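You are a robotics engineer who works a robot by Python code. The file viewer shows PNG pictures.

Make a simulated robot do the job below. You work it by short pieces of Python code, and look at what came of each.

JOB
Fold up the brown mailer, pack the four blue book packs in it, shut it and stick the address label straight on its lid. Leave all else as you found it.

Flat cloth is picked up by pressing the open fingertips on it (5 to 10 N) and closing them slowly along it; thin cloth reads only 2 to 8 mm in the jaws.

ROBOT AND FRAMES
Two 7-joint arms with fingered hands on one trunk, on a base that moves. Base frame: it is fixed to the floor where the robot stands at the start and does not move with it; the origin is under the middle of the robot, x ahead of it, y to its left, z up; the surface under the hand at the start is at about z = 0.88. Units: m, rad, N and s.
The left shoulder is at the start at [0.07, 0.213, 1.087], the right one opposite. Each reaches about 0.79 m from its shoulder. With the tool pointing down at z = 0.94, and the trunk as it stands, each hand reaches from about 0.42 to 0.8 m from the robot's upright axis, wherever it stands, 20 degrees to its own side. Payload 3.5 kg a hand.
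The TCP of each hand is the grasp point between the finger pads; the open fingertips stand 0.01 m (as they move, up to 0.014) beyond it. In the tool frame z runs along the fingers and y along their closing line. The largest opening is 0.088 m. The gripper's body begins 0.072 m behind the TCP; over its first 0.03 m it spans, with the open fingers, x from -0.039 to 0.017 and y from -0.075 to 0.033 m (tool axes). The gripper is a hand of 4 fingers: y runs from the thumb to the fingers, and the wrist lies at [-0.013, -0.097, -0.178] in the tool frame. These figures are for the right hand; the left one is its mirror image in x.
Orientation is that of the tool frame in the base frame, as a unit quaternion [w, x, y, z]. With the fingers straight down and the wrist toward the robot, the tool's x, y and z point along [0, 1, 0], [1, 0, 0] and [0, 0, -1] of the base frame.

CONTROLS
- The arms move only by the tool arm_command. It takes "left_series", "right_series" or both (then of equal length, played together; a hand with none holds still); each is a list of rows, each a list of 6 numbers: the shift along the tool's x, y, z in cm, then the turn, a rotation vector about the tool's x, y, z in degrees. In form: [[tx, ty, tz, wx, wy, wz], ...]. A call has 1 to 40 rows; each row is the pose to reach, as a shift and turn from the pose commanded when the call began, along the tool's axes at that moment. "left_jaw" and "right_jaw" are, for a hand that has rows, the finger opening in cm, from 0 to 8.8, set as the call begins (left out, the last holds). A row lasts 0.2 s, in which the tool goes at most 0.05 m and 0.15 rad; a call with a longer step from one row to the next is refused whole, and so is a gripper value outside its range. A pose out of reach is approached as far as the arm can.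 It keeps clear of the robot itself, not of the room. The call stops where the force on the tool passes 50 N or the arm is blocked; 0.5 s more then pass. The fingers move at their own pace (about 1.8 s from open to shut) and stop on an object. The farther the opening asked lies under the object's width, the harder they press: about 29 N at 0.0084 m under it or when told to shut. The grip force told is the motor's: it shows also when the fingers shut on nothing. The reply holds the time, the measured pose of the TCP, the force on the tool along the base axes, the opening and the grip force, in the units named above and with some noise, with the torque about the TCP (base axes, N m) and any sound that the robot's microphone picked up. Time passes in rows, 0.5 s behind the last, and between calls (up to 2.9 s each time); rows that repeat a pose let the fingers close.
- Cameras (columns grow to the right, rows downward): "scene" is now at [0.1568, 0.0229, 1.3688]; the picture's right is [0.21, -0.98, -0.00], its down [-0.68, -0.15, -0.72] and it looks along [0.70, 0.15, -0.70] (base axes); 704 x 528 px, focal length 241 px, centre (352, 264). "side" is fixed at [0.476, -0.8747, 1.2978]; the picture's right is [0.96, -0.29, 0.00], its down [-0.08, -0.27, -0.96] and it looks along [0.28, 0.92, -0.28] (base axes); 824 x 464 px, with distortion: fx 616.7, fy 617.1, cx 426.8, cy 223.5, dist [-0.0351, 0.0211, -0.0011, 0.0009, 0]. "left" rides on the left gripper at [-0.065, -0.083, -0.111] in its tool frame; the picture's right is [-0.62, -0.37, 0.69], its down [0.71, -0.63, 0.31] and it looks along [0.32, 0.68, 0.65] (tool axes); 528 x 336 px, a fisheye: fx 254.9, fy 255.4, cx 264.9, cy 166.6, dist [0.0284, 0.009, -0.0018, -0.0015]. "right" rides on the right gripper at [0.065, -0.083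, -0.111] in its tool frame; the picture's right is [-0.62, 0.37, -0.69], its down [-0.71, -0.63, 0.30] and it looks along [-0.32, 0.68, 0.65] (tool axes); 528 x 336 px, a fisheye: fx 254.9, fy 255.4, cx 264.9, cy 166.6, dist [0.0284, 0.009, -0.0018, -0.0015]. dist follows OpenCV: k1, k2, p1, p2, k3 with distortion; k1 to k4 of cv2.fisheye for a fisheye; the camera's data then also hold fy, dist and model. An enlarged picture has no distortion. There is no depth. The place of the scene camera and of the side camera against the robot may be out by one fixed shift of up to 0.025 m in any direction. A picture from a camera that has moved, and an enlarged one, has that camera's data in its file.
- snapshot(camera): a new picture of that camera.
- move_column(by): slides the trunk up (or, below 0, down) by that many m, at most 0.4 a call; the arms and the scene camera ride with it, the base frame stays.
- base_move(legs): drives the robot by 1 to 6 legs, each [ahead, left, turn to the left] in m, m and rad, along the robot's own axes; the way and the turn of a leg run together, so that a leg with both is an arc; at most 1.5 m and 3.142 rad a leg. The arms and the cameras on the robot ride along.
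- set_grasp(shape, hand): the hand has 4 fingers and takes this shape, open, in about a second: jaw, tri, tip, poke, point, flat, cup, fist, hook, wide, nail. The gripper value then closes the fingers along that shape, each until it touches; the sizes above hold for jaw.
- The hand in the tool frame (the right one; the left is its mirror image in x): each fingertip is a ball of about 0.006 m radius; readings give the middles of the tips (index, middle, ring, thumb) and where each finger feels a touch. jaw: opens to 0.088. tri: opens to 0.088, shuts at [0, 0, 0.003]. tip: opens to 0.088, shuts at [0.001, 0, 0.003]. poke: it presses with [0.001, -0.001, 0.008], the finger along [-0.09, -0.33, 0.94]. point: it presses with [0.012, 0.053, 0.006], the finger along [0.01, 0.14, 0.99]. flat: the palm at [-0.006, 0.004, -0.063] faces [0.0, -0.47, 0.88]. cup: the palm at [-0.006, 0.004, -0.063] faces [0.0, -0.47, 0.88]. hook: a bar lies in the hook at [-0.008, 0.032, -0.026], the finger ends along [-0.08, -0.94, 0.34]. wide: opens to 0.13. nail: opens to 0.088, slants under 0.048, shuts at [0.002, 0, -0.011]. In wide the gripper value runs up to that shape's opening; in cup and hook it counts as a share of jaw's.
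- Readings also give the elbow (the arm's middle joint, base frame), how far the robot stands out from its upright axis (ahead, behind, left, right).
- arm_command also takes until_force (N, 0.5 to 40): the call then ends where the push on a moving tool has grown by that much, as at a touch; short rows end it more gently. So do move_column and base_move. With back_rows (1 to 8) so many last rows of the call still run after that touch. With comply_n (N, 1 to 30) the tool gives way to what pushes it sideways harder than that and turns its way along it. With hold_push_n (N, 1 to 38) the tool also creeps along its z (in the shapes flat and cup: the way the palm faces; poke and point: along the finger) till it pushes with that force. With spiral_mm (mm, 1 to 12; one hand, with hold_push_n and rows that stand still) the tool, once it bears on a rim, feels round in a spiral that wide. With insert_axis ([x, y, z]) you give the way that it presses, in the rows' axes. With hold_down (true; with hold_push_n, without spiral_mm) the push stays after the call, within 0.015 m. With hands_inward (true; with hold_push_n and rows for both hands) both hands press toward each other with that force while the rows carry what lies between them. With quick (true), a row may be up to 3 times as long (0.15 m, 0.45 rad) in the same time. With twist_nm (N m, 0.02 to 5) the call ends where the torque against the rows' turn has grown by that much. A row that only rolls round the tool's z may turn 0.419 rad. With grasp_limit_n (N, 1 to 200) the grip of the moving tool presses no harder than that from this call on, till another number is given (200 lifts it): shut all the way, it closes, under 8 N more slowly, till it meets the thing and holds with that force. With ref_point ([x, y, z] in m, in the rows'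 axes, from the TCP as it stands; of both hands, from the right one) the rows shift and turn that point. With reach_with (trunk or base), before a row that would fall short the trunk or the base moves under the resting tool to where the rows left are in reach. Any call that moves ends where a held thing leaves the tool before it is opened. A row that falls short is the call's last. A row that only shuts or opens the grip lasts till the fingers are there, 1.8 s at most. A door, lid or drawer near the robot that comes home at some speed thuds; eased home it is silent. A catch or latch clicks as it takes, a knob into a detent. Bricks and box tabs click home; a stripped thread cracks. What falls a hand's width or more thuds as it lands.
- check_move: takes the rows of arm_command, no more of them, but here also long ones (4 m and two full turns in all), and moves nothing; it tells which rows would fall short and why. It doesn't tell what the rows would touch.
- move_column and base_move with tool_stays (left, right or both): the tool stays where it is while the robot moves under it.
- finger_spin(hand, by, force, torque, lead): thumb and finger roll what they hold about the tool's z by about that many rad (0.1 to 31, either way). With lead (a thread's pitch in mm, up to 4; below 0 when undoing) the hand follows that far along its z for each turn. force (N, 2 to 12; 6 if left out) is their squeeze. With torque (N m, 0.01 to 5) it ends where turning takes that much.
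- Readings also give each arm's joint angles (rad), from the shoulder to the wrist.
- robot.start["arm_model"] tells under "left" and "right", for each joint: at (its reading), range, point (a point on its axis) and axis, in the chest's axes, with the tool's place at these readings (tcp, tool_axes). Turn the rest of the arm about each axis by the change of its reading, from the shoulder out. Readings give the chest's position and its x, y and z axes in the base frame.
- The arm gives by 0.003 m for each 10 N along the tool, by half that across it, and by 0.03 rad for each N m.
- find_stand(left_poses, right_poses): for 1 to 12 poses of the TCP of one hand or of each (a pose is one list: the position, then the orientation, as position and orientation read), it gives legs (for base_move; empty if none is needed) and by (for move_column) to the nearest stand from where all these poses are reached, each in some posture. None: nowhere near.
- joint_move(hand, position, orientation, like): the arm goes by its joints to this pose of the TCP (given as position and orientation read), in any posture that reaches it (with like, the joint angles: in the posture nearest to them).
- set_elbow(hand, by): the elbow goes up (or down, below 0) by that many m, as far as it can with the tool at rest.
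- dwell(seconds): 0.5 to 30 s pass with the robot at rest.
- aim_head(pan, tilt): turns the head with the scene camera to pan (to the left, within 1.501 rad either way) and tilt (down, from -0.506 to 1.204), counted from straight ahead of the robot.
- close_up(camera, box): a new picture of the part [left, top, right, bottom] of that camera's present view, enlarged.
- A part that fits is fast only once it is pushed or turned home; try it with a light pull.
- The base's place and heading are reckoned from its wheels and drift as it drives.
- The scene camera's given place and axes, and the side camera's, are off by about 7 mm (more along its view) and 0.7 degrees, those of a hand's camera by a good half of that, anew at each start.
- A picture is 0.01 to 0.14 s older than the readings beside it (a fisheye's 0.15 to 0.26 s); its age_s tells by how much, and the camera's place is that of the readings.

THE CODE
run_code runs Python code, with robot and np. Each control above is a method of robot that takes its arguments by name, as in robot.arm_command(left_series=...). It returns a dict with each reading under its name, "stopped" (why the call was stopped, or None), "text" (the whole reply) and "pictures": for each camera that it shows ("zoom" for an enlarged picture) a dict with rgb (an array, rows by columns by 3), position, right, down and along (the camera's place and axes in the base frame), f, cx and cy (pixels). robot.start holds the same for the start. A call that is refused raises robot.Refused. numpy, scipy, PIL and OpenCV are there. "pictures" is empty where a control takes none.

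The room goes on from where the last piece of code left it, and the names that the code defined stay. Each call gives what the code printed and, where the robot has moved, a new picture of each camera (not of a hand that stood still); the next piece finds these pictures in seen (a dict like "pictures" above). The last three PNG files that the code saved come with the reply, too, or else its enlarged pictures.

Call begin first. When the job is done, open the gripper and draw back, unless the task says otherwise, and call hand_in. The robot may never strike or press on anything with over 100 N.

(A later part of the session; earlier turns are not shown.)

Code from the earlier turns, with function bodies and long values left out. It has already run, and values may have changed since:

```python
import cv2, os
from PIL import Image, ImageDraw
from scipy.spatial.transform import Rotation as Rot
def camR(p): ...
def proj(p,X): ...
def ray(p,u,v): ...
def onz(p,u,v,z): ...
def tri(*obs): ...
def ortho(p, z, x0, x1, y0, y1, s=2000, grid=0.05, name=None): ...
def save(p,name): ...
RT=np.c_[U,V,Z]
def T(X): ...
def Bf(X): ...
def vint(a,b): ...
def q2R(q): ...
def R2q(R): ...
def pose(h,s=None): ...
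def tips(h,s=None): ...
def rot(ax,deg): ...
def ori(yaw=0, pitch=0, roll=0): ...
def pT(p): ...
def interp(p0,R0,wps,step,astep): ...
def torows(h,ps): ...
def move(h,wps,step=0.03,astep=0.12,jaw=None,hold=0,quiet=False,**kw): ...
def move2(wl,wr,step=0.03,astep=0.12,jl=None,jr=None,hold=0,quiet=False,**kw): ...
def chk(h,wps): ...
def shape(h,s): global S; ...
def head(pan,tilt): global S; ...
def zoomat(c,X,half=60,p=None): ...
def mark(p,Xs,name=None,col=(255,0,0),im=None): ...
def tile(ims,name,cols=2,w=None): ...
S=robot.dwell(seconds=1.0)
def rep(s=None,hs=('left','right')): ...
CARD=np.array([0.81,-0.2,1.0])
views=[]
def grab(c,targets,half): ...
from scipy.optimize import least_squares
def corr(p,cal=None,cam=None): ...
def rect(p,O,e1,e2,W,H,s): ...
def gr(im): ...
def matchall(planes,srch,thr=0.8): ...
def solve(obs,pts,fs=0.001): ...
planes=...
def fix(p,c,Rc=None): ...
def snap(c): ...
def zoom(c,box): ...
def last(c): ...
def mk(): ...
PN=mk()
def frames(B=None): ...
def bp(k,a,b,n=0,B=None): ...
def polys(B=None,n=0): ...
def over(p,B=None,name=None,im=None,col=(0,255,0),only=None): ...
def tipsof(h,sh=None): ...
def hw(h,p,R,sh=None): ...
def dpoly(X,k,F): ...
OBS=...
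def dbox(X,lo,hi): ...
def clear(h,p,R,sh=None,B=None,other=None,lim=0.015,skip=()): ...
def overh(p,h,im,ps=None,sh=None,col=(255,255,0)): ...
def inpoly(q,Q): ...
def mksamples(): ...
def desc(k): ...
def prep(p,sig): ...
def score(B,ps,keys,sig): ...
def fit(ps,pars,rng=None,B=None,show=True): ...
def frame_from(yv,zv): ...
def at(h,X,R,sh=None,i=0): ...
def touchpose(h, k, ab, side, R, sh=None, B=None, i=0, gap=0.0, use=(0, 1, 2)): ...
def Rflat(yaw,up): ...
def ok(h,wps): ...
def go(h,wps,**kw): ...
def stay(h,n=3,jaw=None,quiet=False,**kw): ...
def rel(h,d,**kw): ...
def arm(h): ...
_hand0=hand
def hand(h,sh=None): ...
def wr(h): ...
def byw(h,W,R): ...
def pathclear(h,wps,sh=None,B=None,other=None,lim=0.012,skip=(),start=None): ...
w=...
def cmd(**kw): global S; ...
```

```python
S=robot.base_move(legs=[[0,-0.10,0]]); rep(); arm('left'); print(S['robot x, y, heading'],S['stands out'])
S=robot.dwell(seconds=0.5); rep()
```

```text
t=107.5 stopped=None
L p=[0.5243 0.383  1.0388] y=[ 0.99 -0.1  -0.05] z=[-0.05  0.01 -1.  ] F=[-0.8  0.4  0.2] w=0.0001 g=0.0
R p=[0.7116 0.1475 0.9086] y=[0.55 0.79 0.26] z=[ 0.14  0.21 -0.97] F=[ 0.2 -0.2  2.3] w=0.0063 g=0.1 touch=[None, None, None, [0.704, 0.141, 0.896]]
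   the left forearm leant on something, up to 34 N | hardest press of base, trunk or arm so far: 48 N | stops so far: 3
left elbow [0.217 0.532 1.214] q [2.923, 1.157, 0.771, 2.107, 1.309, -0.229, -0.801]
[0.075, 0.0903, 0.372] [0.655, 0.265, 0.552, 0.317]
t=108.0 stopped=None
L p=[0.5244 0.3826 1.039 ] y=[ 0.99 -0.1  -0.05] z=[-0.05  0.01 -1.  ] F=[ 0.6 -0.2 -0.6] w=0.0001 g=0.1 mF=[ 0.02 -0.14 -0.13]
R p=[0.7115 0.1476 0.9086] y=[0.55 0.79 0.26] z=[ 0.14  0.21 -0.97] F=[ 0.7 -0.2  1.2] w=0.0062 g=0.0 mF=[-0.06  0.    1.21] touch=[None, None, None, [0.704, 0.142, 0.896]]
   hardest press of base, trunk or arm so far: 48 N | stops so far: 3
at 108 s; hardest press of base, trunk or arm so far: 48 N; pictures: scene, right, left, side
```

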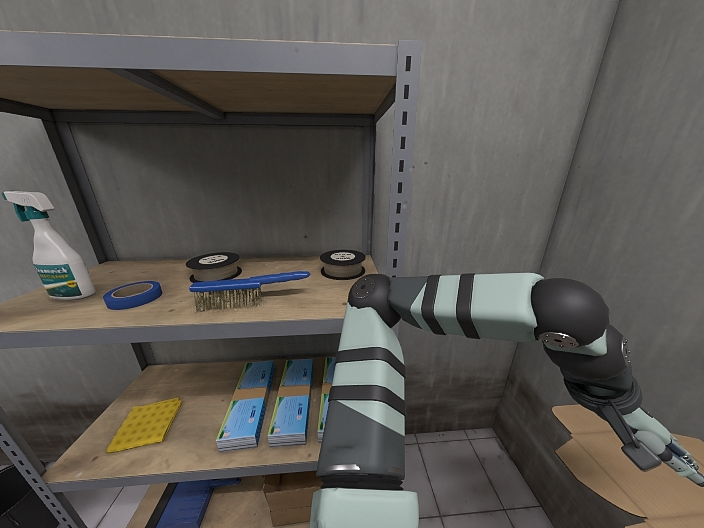

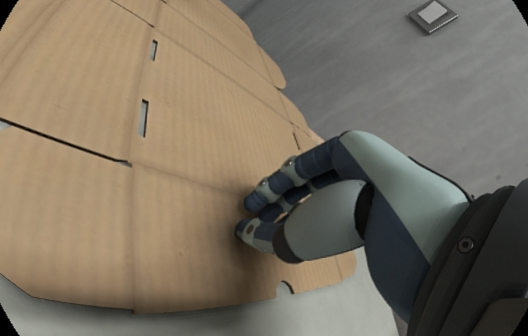

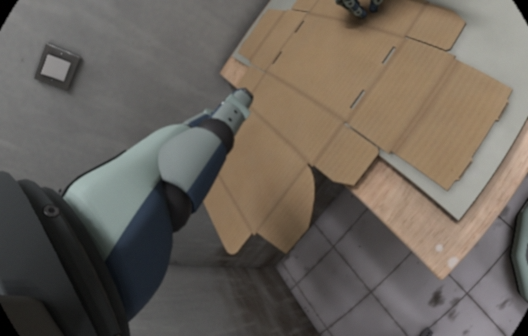

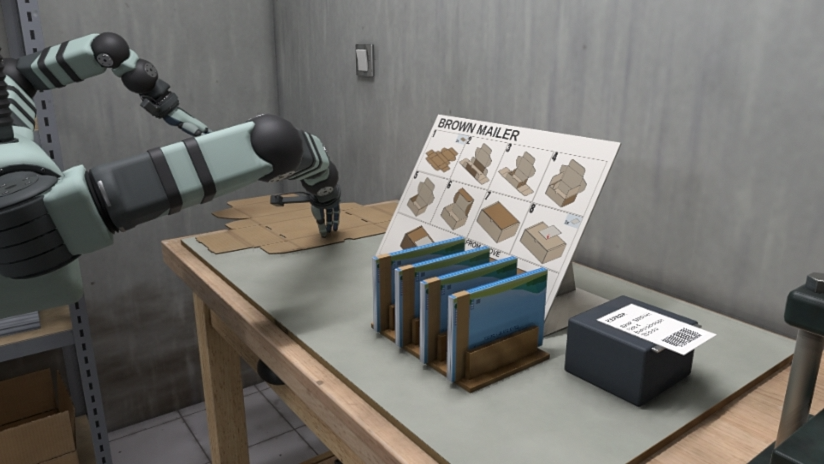

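```python
rel('right',[0,0,0.04],quiet=True)
RT0=RT.copy(); TOFF=np.zeros(3)
def Tp(X): return np.array(X,float)@RT+TOFF
def Bp(X): return (np.array(X,float)-TOFF)@RT.T
def pose(h,s=None):
    s=s or S
    return Tp(s[h+'_position']), RT.T@q2R(s[h+'_orientation'])
def fix(p,c,Rc=None):
    q=dict(p); M=RT0 if c=='side' else RT
    for k in('position','right','down','along'): q[k]=np.array(p[k],float)@M
    if c!='side': q['position']=q['position']+TOFF
    q['cam']=c
    if Rc is not None: q['Rc']=Rc
    return corr(q)
def arm(h): print(h,'elbow',Tp(S[h+'_elbow']).round(3),'q',S[h+'_joint angles'])
def base(): return Tp([*S['robot x, y, heading'][:2],0])[:2], np.degrees(S['robot x, y, heading'][2]-np.arctan2(RT[1,0],RT[0,0]))
CP=planes[0]; CREF=gr(rect(corr(views[0]),*CP[:6]))
_m=cv2.erode((CREF>1).astype(np.uint8),np.ones((41,41),np.uint8)); _m[330:,380:]=0
CF=cv2.goodFeaturesToTrack(CREF,90,0.02,18,mask=_m,blockSize=7)[:,0].astype(int)
def reloc(c='scene',apply=True):
    global RT,TOFF
    O,e1,e2,W,H,s=CP[:6]; z=zoomat(c,CARD+[0,0.02,0.02],half=110); g=gr(rect(z,O,e1,e2,W,H,s)); hw_=18; sr=40; Xs=[];uv=[]
    for x,y in CF:
        if not(hw_<=x<W-hw_ and hw_<=y<H-hw_): continue
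        t=CREF[y-hw_:y+hw_+1,x-hw_:x+hw_+1]; x0,y0=max(0,x-hw_-sr),max(0,y-hw_-sr); w=g[y0:y+hw_+sr+1,x0:x+hw_+sr+1]
        m=cv2.matchTemplate(w,t,cv2.TM_CCOEFF_NORMED); _,mx,_,(a,b)=cv2.minMaxLoc(m)
        if mx<0.85 or a in(0,m.shape[1]-1) or b in(0,m.shape[0]-1): continue
        da=0.5*(m[b,a-1]-m[b,a+1])/(m[b,a-1]-2*mx+m[b,a+1]); db=0.5*(m[b-1,a]-m[b+1,a])/(m[b-1,a]-2*mx+m[b+1,a])
        Xs.append(O+e1*x/s+e2*y/s); uv.append(proj(z,O+e1*(x0+a+da+hw_)/s+e2*(y0+b+db+hw_)/s)[0])
    if len(Xs)<15: print('reloc: too few',len(Xs)); return
    Xs=np.array(Xs); uv=np.array(uv); C=z['position']*[1,1,0]
    def f(x):
        Q=rot('z',x[2]); return np.r_[(proj(z,(Xs-C-[x[0],x[1],0])@Q+C)-uv).ravel(),x[2]*1.0]
    r=least_squares(f,np.zeros(3),loss='cauchy',f_scale=0.7,x_scale=[0.001,0.001,0.1]); x=r.x
    print('reloc n',len(Xs),'d',x,'med px',np.median(np.abs(r.fun)).round(2))
    if apply:
        Q=rot('z',x[2]); TOFF=Q@(TOFF-C)+C+[x[0],x[1],0]; RT=RT@Q.T
# arm model
AM=robot.start['arm_model']
def fk(h,q):
    m=AM[h]; R=np.eye(3); t=np.zeros(3); pts=[];axs=[]
    for i in range(7):
        p=np.array(m['point'][i]); a=np.array(m['axis'][i]); pts.append(R@p+t); axs.append(R@a)
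        Q=Rot.from_rotvec(a/np.linalg.norm(a)*(q[i]-m['at'][i])).as_matrix(); t=t+R@(p-Q@p); R=R@Q
    C=RT.T@np.array(S['chest axes']).T; c=Tp(S['chest position'])
    return C@(R@np.array(m['tcp'])+t)+c, C@R@np.array(m['tool_axes']).T, np.array(pts)@C.T+c, np.array(axs)@C.T
def ik(h,q,p,R):
    q=np.array(q,float); lo,hi=np.array(AM[h]['range']).T
    for _ in range(15):
        p0,R0,P_,A_=fk(h,q); e=np.r_[p-p0,0.3*Rot.from_matrix(R@R0.T).as_rotvec()]
        if np.linalg.norm(e)<3e-4: break
        J=np.vstack([np.cross(A_,p0-P_).T,0.3*A_.T]); dq=J.T@np.linalg.solve(J@J.T+1e-4*np.eye(6),e)
        bad=(q+dq<lo)|(q+dq>hi)
        if bad.any(): J[:,bad]=0; dq=J.T@np.linalg.solve(J@J.T+1e-4*np.eye(6),e)
        q=np.clip(q+dq,lo,hi)
    return q
def armpts(h,q):
    _,_,P_,_=fk(h,q); return np.vstack([np.linspace(P_[2],P_[3],6),np.linspace(P_[3],P_[4],6),np.linspace(P_[4],P_[5],3)]),np.r_[np.full(6,0.05),np.full(6,0.043),np.full(3,0.037)]
def armclear(h,wps,lim=0.05,B=None):
    if isinstance(wps,tuple): wps=[wps]
    q=S[h+'_joint angles']; best={}; F=frames(B)
    for i,(p,R) in enumerate(interp(*pose(h),wps,0.03,0.15)):
        q=ik(h,q,p,R); X,r=armpts(h,q)
        for k in list(OBS)+list(PN):
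            d=((dpoly(X,k,F) if k in PN else dbox(X,*OBS[k]))-r).min()
            if d<lim and (k not in best or d*1000<best[k]): best[k]=round(float(d)*1000)
    return best,fk(h,q)[2][3].round(3),q.round(2)
OBS['shelf']=([-0.7,0.665,0],[0.32,1.1,1.7])
head(-0.1,0.6)
for h in('left','right'): print(fk(h,S[h+'_joint angles'])[0]-pose(h)[0], fk(h,S[h+'_joint angles'])[2][3]-Tp(S[h+'_elbow']))
go('right',([0.62,0.16,0.95],ori(55,15)),quiet=True)
reloc(); reloc(apply=False); print(base())
```

```text
[-0.002  -0.0015  0.0016] [ 0.0021 -0.0004 -0.0042]
[-0.0028 -0.0006  0.0035] [-0.0026 -0.0005  0.0014]
reloc n 74 d [ 0.0001  0.0016 -0.0605] med px 0.06
reloc n 74 d [-0.    -0.     0.003] med px 0.03
(array([0.1024, 0.0595]), np.float64(0.4035434058852))
at 112 s; hardest press of base, trunk or arm so far: 48 N; pictures: scene, right, side, 185_zoom.png, 187_zoom.png
```

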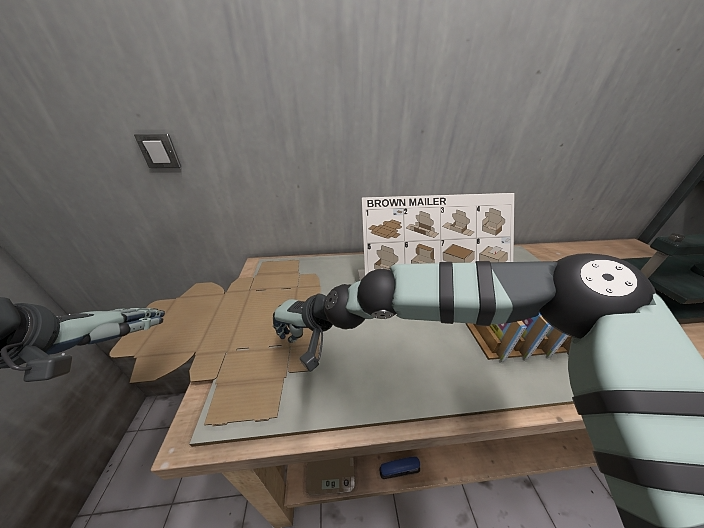

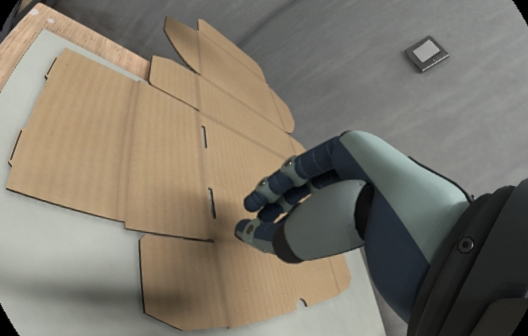

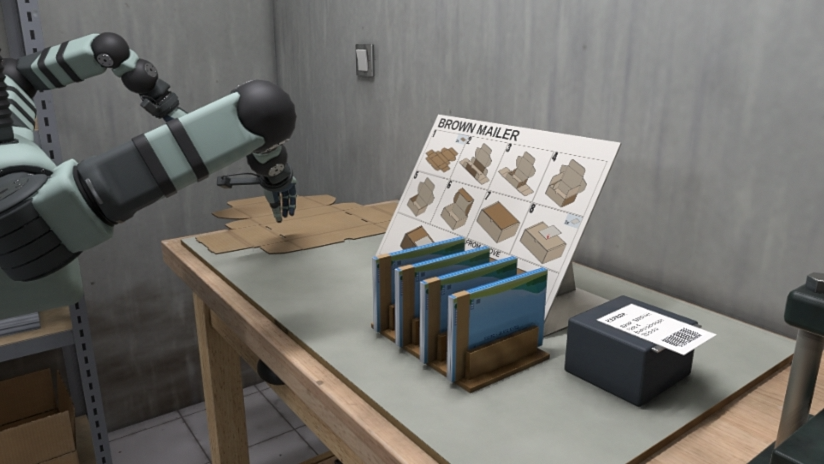

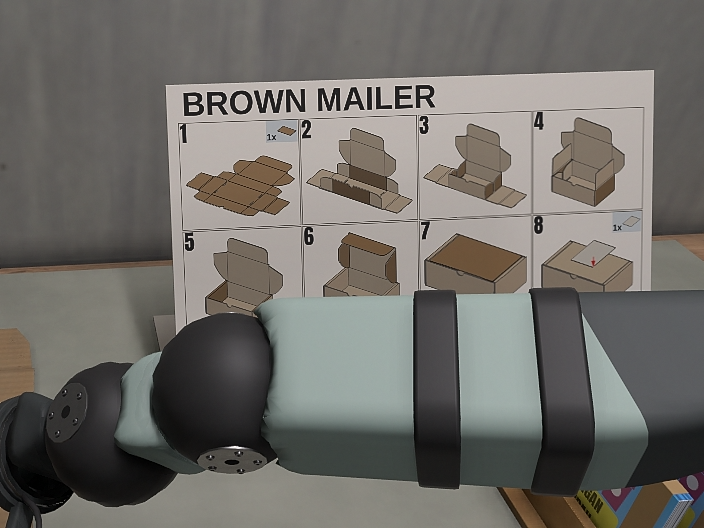

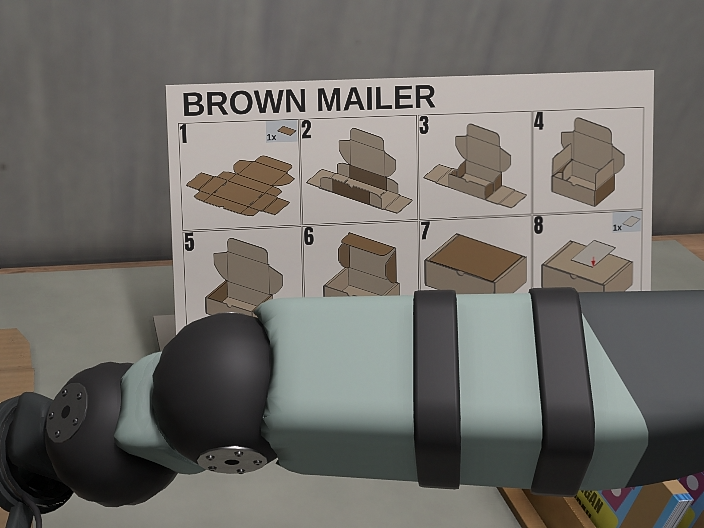

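```python
def look(X=None,half=(150,110),cams=('side','scene'),name='a.png',w=760,B=None,draw=True):
    X=bp('base',0,0,0.05) if X is None else X
    ps=[zoomat(c,X,half=hf) for c,hf in zip(cams,half)]
    if name: show(ps,name,w,B,draw)
    return ps
def show(ps,name='a.png',w=760,B=None,draw=True): tile([over(p,B) if draw else p for p in ps],name,w=w,cols=min(2,len(ps)))
def nopic(): Image.fromarray(np.zeros((8,8,3),np.uint8)).save('n.png')
def plan(h,wps,sh=None,B=None,other=True,lim=0.012,skip=()):
    if isinstance(wps,tuple): wps=[wps]
    wps=[(np.array(p,float),pose(h)[1] if R is None else R) for p,R in wps]
    g=ok(h,wps); pc=pathclear(h,wps,sh,B,other,lim,skip); ac=armclear(h,wps,B=B)
    print('plan',h,'ok' if g else 'NO','hand',pc,'arm',ac[0],'elbow',ac[1]); return g
head(0.35,0.75)
ps=look(name=None); fit(ps,['u','v','yaw']); nopic()
w=[byw('left',[0.42,0.47,1.15],Rflat(-5,-70)),byw('left',[0.41,0.48,1.0],Rflat(-5,-72)),byw('left',[0.40,0.48,0.88],Rflat(-5,-62)),byw('left',[0.40,0.49,0.77],Rflat(-5,-25))]
if plan('left',w,lim=0.03):
    for x in w[:2]:
        move('left',x,step=0.02); arm('left')
```

```text
{'u': 0.7422, 'v': 0.2381, 'yaw': -0.1}
CHECK left left hand would fall short: row 1 (row 1: joint 1, 5 at its end (1 is at the shoulder); short by 0.013 m and 0.017 rad; another posture of the arm reaches the last pose; with reach_with the robot looks for a place from which the rows are in reach)
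left fingertips at the last pose, as now bent (base frame): [[0.435, 0.639, 0.752], [0.439, 0.66, 0.754], [0.426, 0.676, 0.753], [0.404, 0.605, 0.748]]
plan left NO hand {'wN': (3, 'tip1', 17), 'table': (15, 'cam', 37)} arm {'shelf': 48} elbow [0.121 0.445 0.848]
at 114 s; hardest press of base, trunk or arm so far: 48 N; pictures: scene, side, n.png
```

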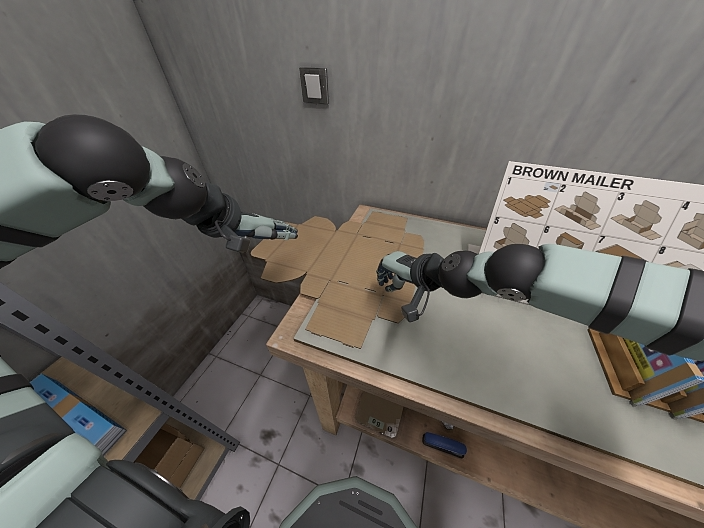

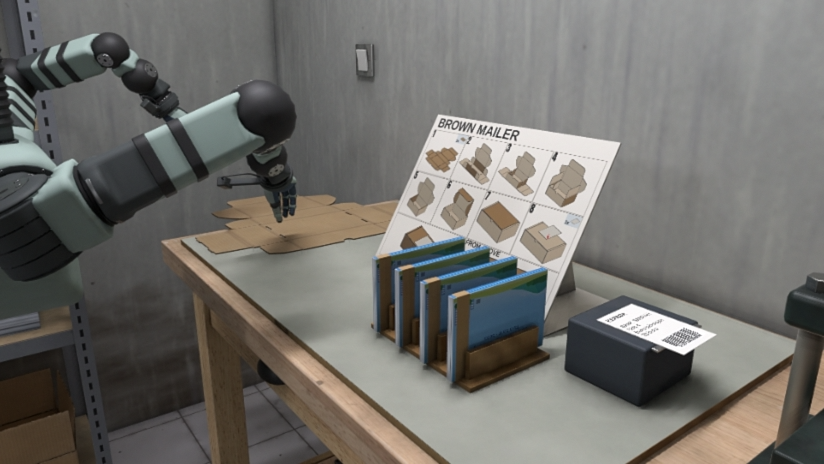

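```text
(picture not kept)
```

```python
w=[byw('left',[0.47,0.52,1.14],Rflat(0,-58)),byw('left',[0.45,0.53,1.02],Rflat(0,-58)),byw('left',[0.43,0.53,0.88],Rflat(-3,-48)),byw('left',[0.46,0.53,0.78],Rflat(-12,-15))]
if plan('left',w,lim=0.03):
    for x in w:
        move('left',x,step=0.02); arm('left')
        X_,r_=armpts('left',S['left_joint angles']); d=(dbox(X_,*OBS['shelf'])-r_).min(); print('shelf',d)
        if d<0.03: break
```

```text
plan left ok hand {'tuck': (-6, 'tip1', 26), 'lid': (-1, 'tip0', 26), 'wN': (-9, 'tip3', 28)} arm {'shelf': 48} elbow [0.166 0.508 0.903]
t=116.2 stopped=None
L p=[0.5806 0.5045 0.9721] y=[ 1.   -0.    0.07] z=[ 0.07 -0.   -1.  ] F=[ 0.6 -1.   1.4] w=0.0001 g=0.0
   hardest press of base, trunk or arm so far: 48 N | stops so far: 3
left elbow [0.214 0.561 1.129] q [2.717, 1.436, 0.756, 1.812, 1.178, 0.035, -1.23]
shelf 0.053358187386106246
t=118.0 stopped=None
L p=[0.5581 0.5166 0.8502] y=[ 1.   -0.    0.07] z=[ 0.07 -0.   -1.  ] F=[0.5 0.4 0.3] w=0.0001 g=0.1
   hardest press of base, trunk or arm so far: 48 N | stops so far: 3
left elbow [0.178 0.567 1.054] q [2.594, 1.698, 0.63, 1.885, 0.965, 0.222, -1.438]
shelf 0.04808552705022233
t=119.8 stopped=None
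L p=[0.5661 0.5091 0.732 ] y=[ 0.97 -0.05  0.25] z=[ 0.24 -0.01 -0.97] F=[0.2 0.7 1.1] w=0.0001 g=0.0 touch=[None, [0.649, 0.51, 0.767], None, None]
   hardest press of base, trunk or arm so far: 48 N | stops so far: 3
left elbow [0.218 0.564 1.084] q [2.349, 1.438, 0.014, 1.794, -0.106, 0.197, -1.501]
shelf 0.05052312125337104
t=121.3 stopped=None
L p=[0.6491 0.4782 0.7253] y=[ 0.67 -0.14  0.73] z=[ 0.71 -0.16 -0.69] F=[0.3 2.1 0.3] w=0.0808 g=0.1 touch=[[0.674, 0.465, 0.803], [0.698, 0.476, 0.799], None, None]
   hardest press of base, trunk or arm so far: 48 N | stops so far: 3
left elbow [0.32  0.513 0.993] q [1.22, 1.014, 0.513, 1.18, -1.204, 0.206, -1.337]
shelf 0.08316809263181622
at 121 s; hardest press of base, trunk or arm so far: 48 N; pictures: scene, left, side
```

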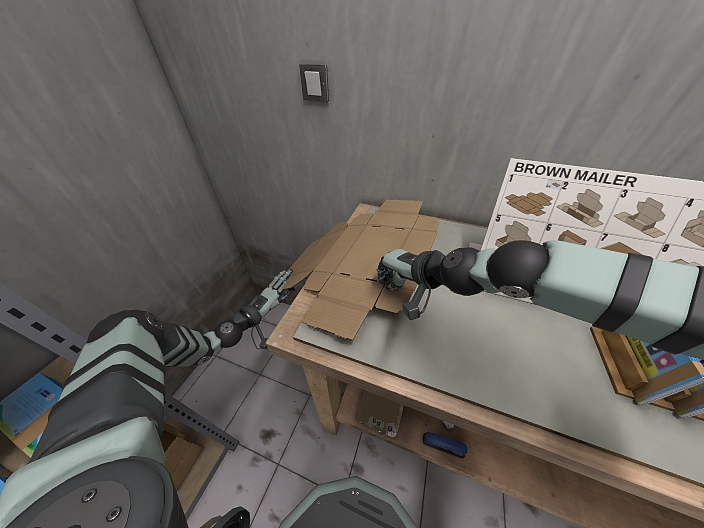

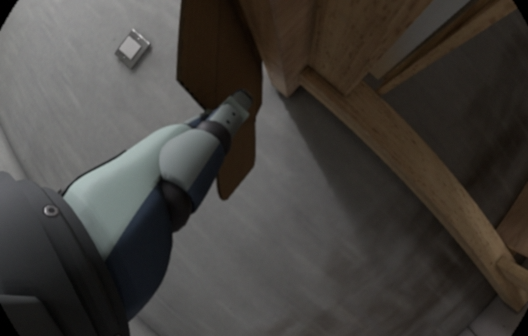

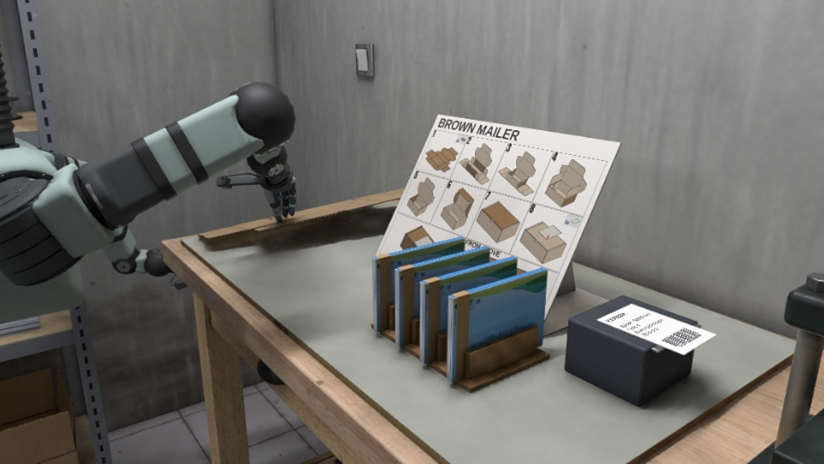

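```python
ps=look([0.7,0.33,0.88],half=(130,110),name=None); pl=snap('left'); pr=snap('right')
tile([ps[0],ps[1],pl,pr],'a.png',w=760)
print(tips('left'),tips('right'))
```

```text
[[0.6855 0.4606 0.7972]
 [0.6987 0.4792 0.8022]
 [0.6954 0.4971 0.7986]
 [0.6458 0.4439 0.7868]] [[0.6222 0.1736 0.9517]
 [0.6344 0.1665 0.952 ]
 [0.6456 0.1579 0.9552]
 [0.6159 0.1565 0.9481]]
at 121 s; hardest press of base, trunk or arm so far: 48 N; pictures: a.png
```

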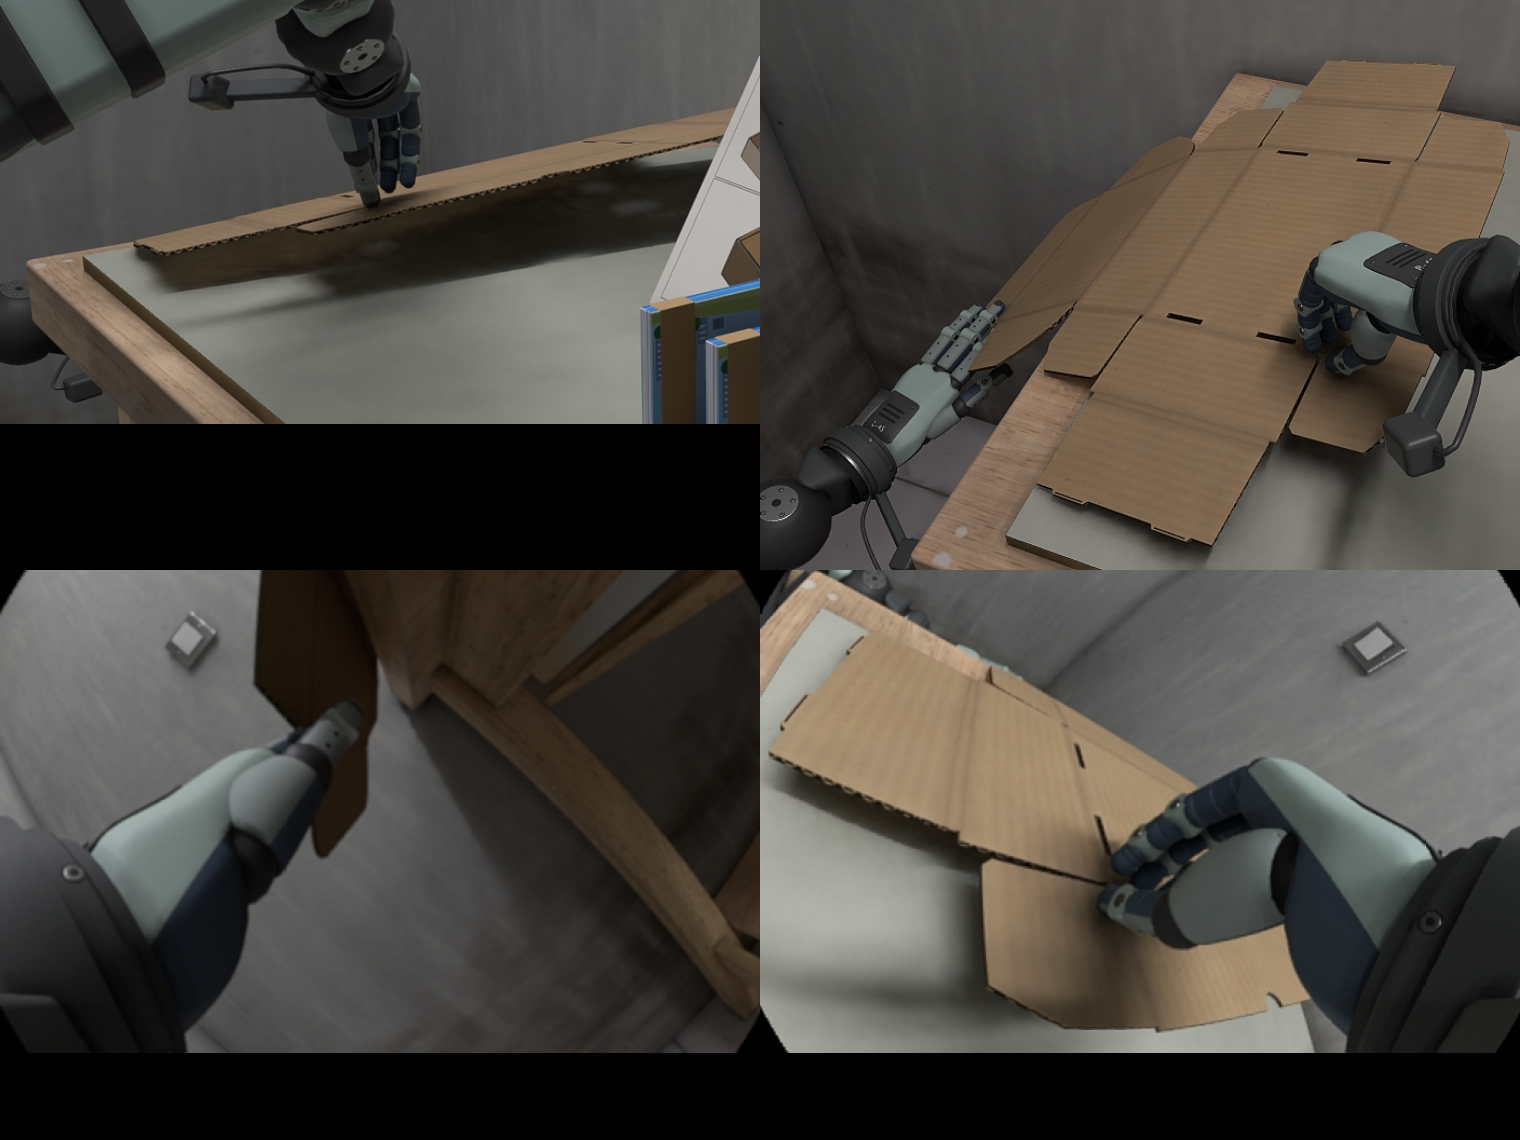

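```python
for i in range(3):
    rel('left',[-0.004,0.014,0.016],step=0.006); arm('left')
ps=look([0.7,0.33,0.88],half=(130,110),draw=False)
```

```text
t=122.7 stopped=None
L p=[0.6448 0.4925 0.7436] y=[ 0.67 -0.14  0.73] z=[ 0.71 -0.15 -0.68] F=[ 0.6  0.3 -0.2] w=0.0808 g=0.0 touch=[[0.681, 0.477, 0.822], [0.693, 0.489, 0.819], None, None]
   hardest press of base, trunk or arm so far: 48 N | stops so far: 3
left elbow [0.311 0.524 1.01 ] q [1.293, 1.068, 0.478, 1.222, -1.192, 0.162, -1.342]
t=124.0 stopped=None
L p=[0.6417 0.5072 0.7576] y=[ 0.67 -0.14  0.73] z=[ 0.71 -0.15 -0.69] F=[-0.   0.8 -0.5] w=0.0001 g=0.0 touch=[[0.677, 0.492, 0.834], [0.689, 0.505, 0.832], None, None]
   hardest press of base, trunk or arm so far: 48 N | stops so far: 3
left elbow [0.298 0.531 1.021] q [1.365, 1.119, 0.445, 1.251, -1.169, 0.117, -1.337]
t=125.4 stopped=None
L p=[0.6376 0.52   0.7732] y=[ 0.67 -0.14  0.73] z=[ 0.71 -0.15 -0.69] F=[-0.7 -0.8  0.1] w=0.0001 g=0.0 touch=[[0.674, 0.506, 0.849], [0.684, 0.519, 0.846], None, None]
   hardest press of base, trunk or arm so far: 48 N | stops so far: 3
left elbow [0.291 0.539 1.033] q [1.447, 1.171, 0.412, 1.278, -1.14, 0.066, -1.332]
at 126 s; hardest press of base, trunk or arm so far: 48 N; pictures: scene, left, side, a.png
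```

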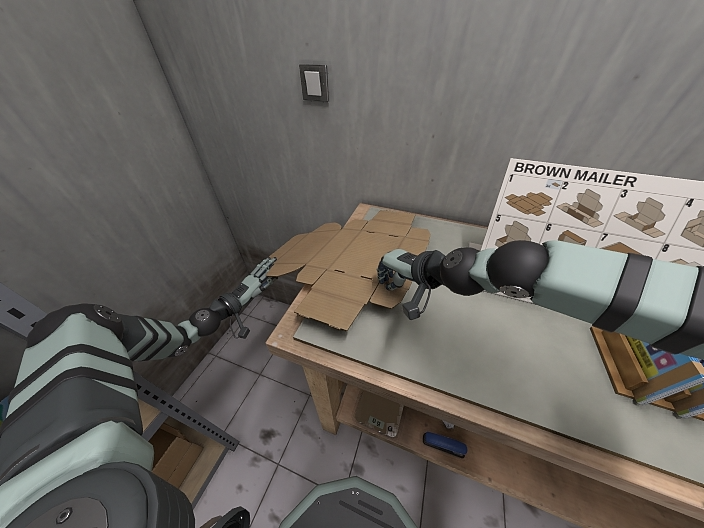

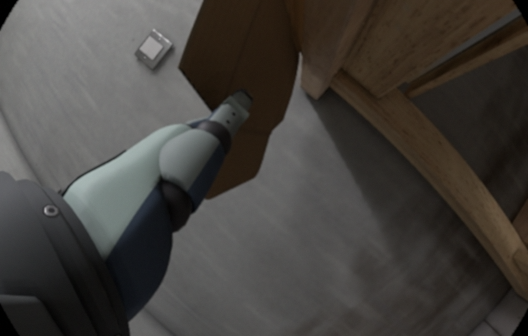

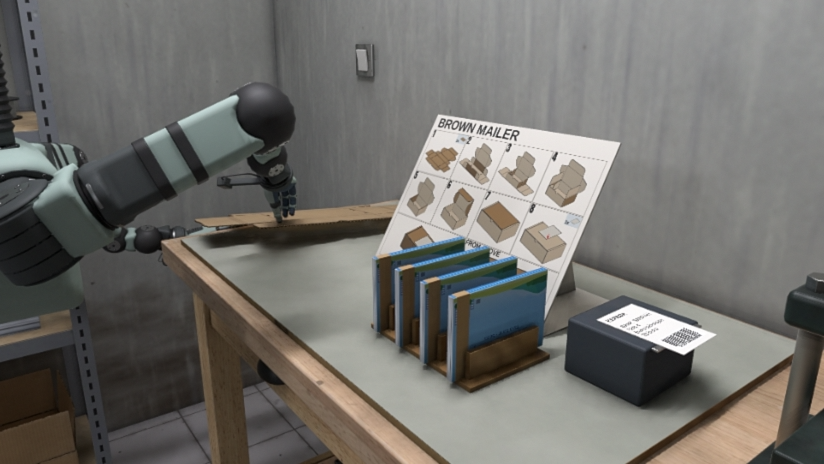

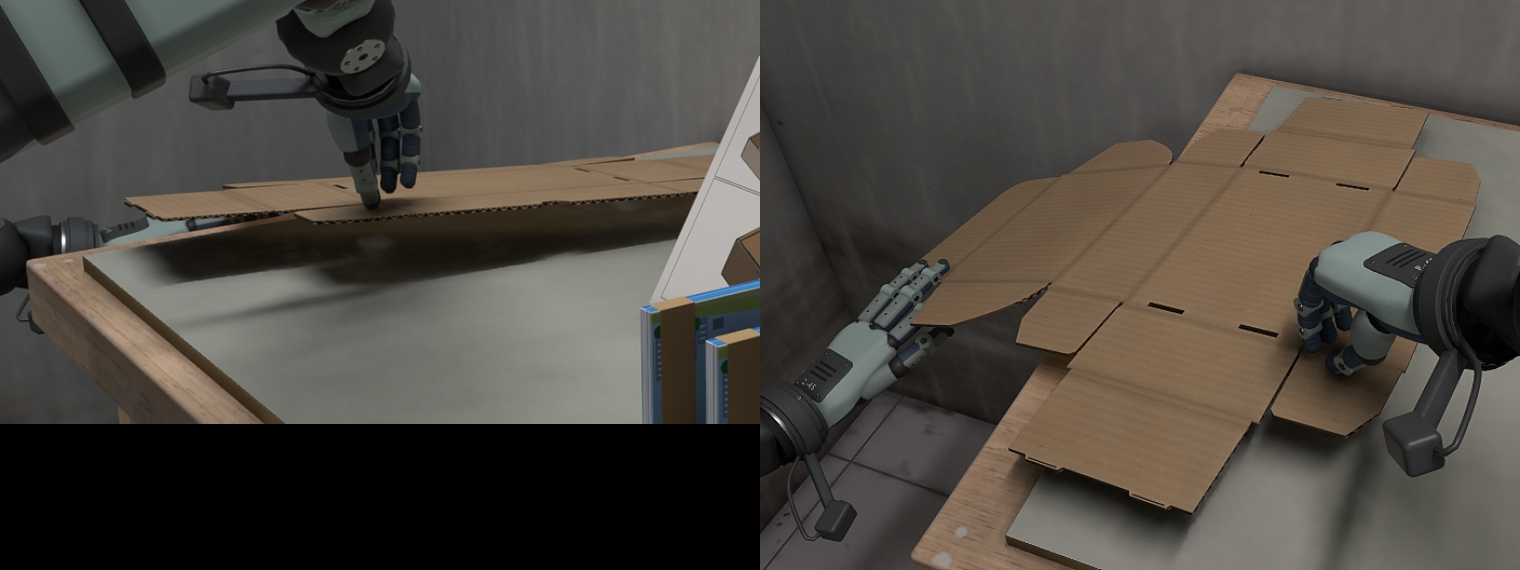

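```python
Rh=ori(55,15)
pl,Rl=pose('left')
go('right',[([0.64,0.18,0.96],Rh),([0.725,0.235,0.955],Rh)],step=0.02)
move2((pl+[0,-0.008,-0.022],None),([0.725,0.235,0.915],Rh),step=0.005)
stay('right',10,hold_push_n=6,hold_down=True)
ps=look([0.7,0.33,0.88],half=(130,110),draw=False)
```

```text
t=127.6 stopped=None
R p=[0.7267 0.2345 0.9538] y=[0.55 0.79 0.26] z=[ 0.15  0.21 -0.97] F=[-0.3  0.6  0.9] w=0.0055 g=0.1
   hardest press of base, trunk or arm so far: 48 N | stops so far: 3
t=129.8 stopped=None
L p=[0.6379 0.5111 0.7516] y=[ 0.67 -0.14  0.73] z=[ 0.72 -0.15 -0.68] F=[-0.6  1.1 -0.9] w=0.0807 g=0.1 touch=[[0.674, 0.495, 0.831], [0.684, 0.509, 0.828], None, None]
R p=[0.7231 0.2327 0.9185] y=[0.55 0.79 0.26] z=[ 0.15  0.21 -0.97] F=[ 0.2 -0.2  0.6] w=0.0057 g=0.1 touch=[None, None, None, [0.716, 0.227, 0.906]]
   hardest press of base, trunk or arm so far: 48 N | stops so far: 3
t=132.3 stopped=None
R p=[0.7251 0.2364 0.9079] y=[0.55 0.79 0.26] z=[ 0.15  0.21 -0.97] F=[-1.1 -0.4  5.3] w=0.0052 g=0.0 mF=[-0.33 -0.77  2.35] touch=[None, None, None, [0.718, 0.232, 0.896]]
   right_still pressing with: 6 | hardest press of base, trunk or arm so far: 48 N | stops so far: 3
at 132 s; hardest press of base, trunk or arm so far: 48 N; pictures: scene, right, left, side, a.png
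```

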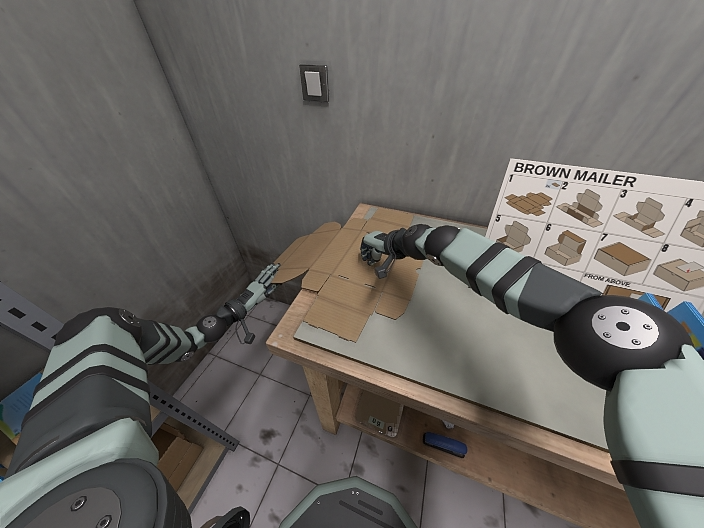

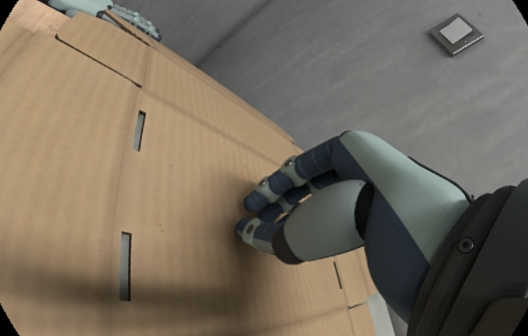

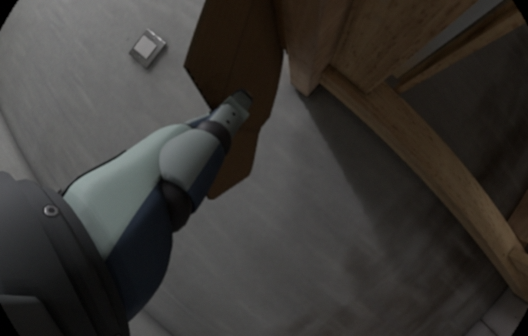

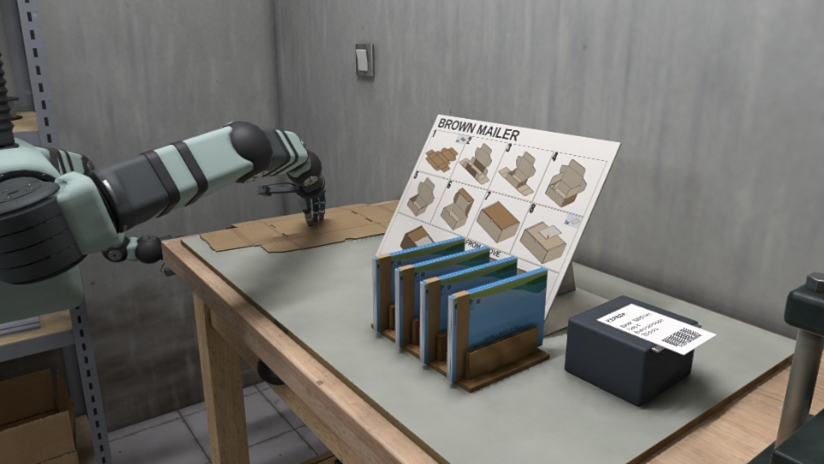

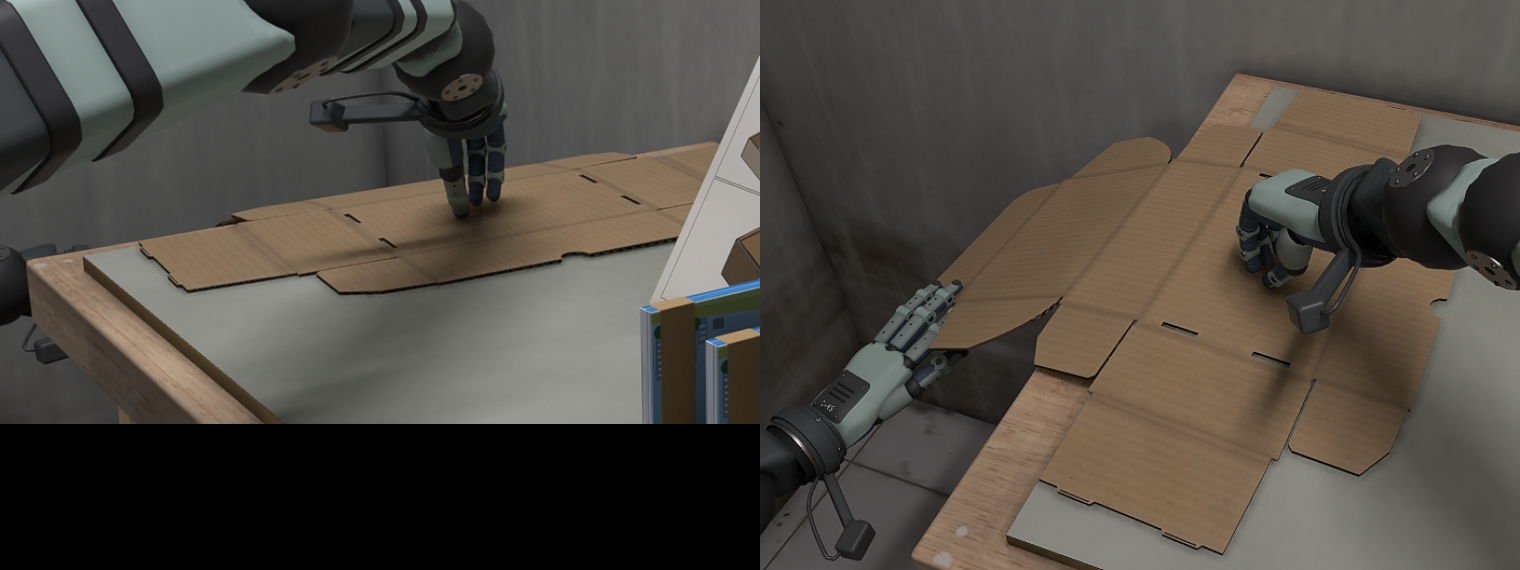

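```python
def shelfd(h='left'):
    X_,r_=armpts(h,S[h+'_joint angles']); return round(float((dbox(X_,*OBS['shelf'])-r_).min()),3)
pl,Rl=pose('left')
print(armclear('left',(pl+[-0.09,0.0,0.0],Rl)))
for i in range(3):
    rel('left',[-0.03,0.0,0.002],step=0.008); print(shelfd())
    if shelfd()<0.035: break
ps=look([0.7,0.36,0.88],half=(130,110),name=None); ps.append(snap('right'))
fit(ps,['u','v','yaw'],rng={'u':0.02,'v':0.02}); fit(ps,['back','lid','tuck','wP','wN'],rng={'back':8,'lid':(-50,10),'tuck':(-30,20),'wN':(-30,30),'wP':(-30,30)}); show(ps[:2])
```

```text
({'shelf': 36}, array([0.255, 0.552, 1.028]), array([ 1.35,  1.28,  0.33,  1.45, -1.35,  0.05, -1.52]))
t=133.6 stopped=None
L p=[0.6073 0.5109 0.7521] y=[ 0.67 -0.15  0.73] z=[ 0.71 -0.15 -0.69] F=[ 1.9 -1.9  0.5] w=0.0001 g=0.0 touch=[[0.644, 0.495, 0.828], [0.657, 0.508, 0.825], None, None]
   right_still pressing with: 6 | hardest press of base, trunk or arm so far: 48 N | stops so far: 3
0.041
t=134.9 stopped=None
L p=[0.5781 0.5118 0.7574] y=[ 0.67 -0.15  0.73] z=[ 0.71 -0.15 -0.69] F=[ 2.2 -3.   1.2] w=0.0803 g=0.0 touch=[[0.614, 0.496, 0.834], [0.627, 0.508, 0.832], None, None]
   right_still pressing with: 6 | hardest press of base, trunk or arm so far: 48 N | stops so far: 3
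0.037
t=136.2 stopped=None
L p=[0.5467 0.5086 0.7579] y=[ 0.67 -0.15  0.73] z=[ 0.71 -0.15 -0.69] F=[ 2.5 -2.4  1. ] w=0.0803 g=0.0 touch=[[0.586, 0.492, 0.834], [0.597, 0.503, 0.833], None, None]
   right_still pressing with: 6 | hardest press of base, trunk or arm so far: 48 N | stops so far: 3
0.045
{'u': 0.7447, 'v': 0.2557, 'yaw': 13.6}
{'back': -6.0, 'lid': -13.0, 'tuck': -4.7, 'wP': -4.5, 'wN': 2.5}
at 136 s; hardest press of base, trunk or arm so far: 48 N; pictures: scene, left, side, a.png
```

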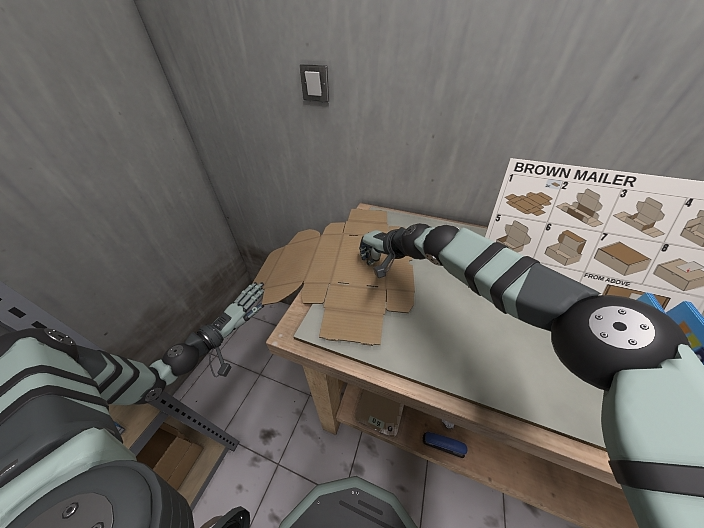

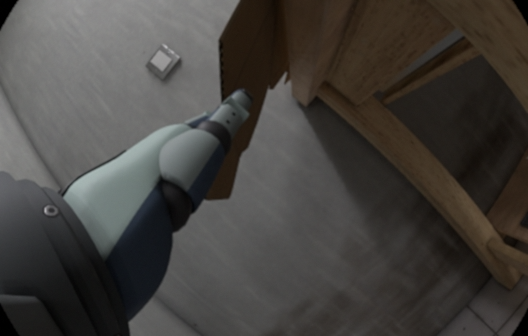

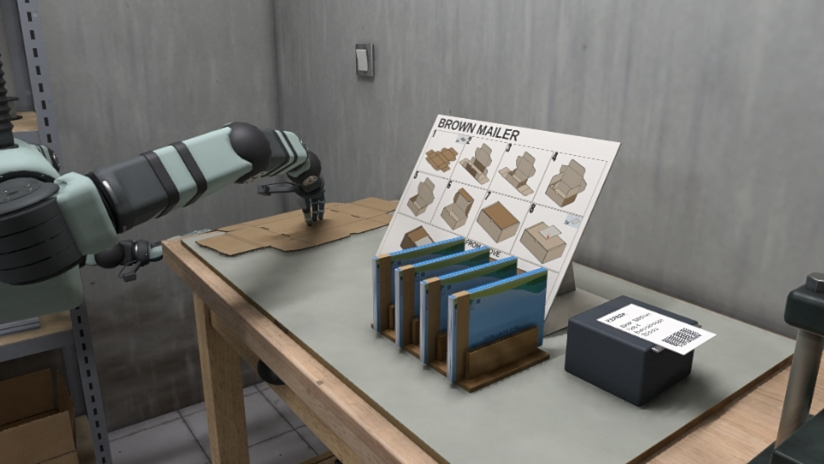

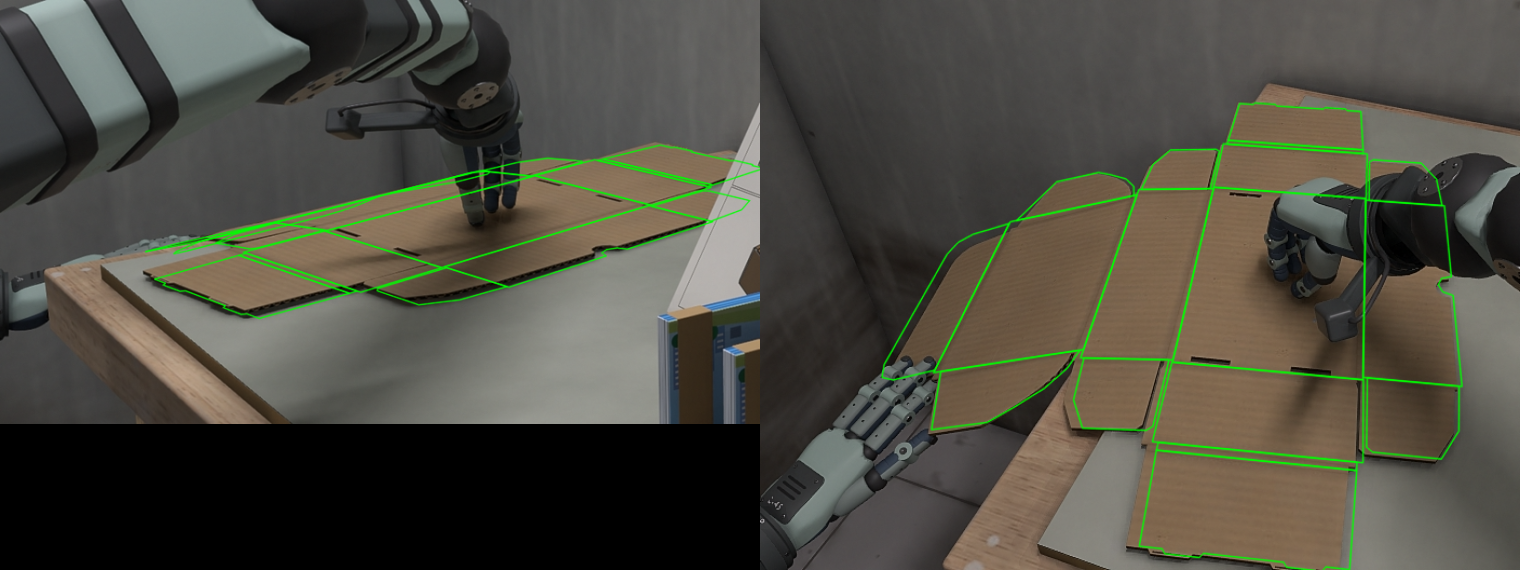

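```python
a=zoomat('scene',[0.57,0.49,0.83],half=45); b=zoom('left',[140,10,340,210]); c=zoomat('side',[0.56,0.49,0.84],half=70)
tile([a,b],'a.png',w=700)
print(S['left_fingertips'],tips('left'),S['left_wrist_torque'])
```

```text
[[-0.0074, 0.08, -0.0193], [0.0071, 0.0902, -0.0172], [0.0274, 0.0819, -0.0202], [-0.0348, 0.0472, -0.0391]] [[0.585  0.4921 0.8292]
 [0.5965 0.5044 0.8353]
 [0.5931 0.5259 0.8315]
 [0.5431 0.4733 0.8188]] [0.31, 0.16, -0.06]
at 136 s; hardest press of base, trunk or arm so far: 48 N; pictures: a.png
```

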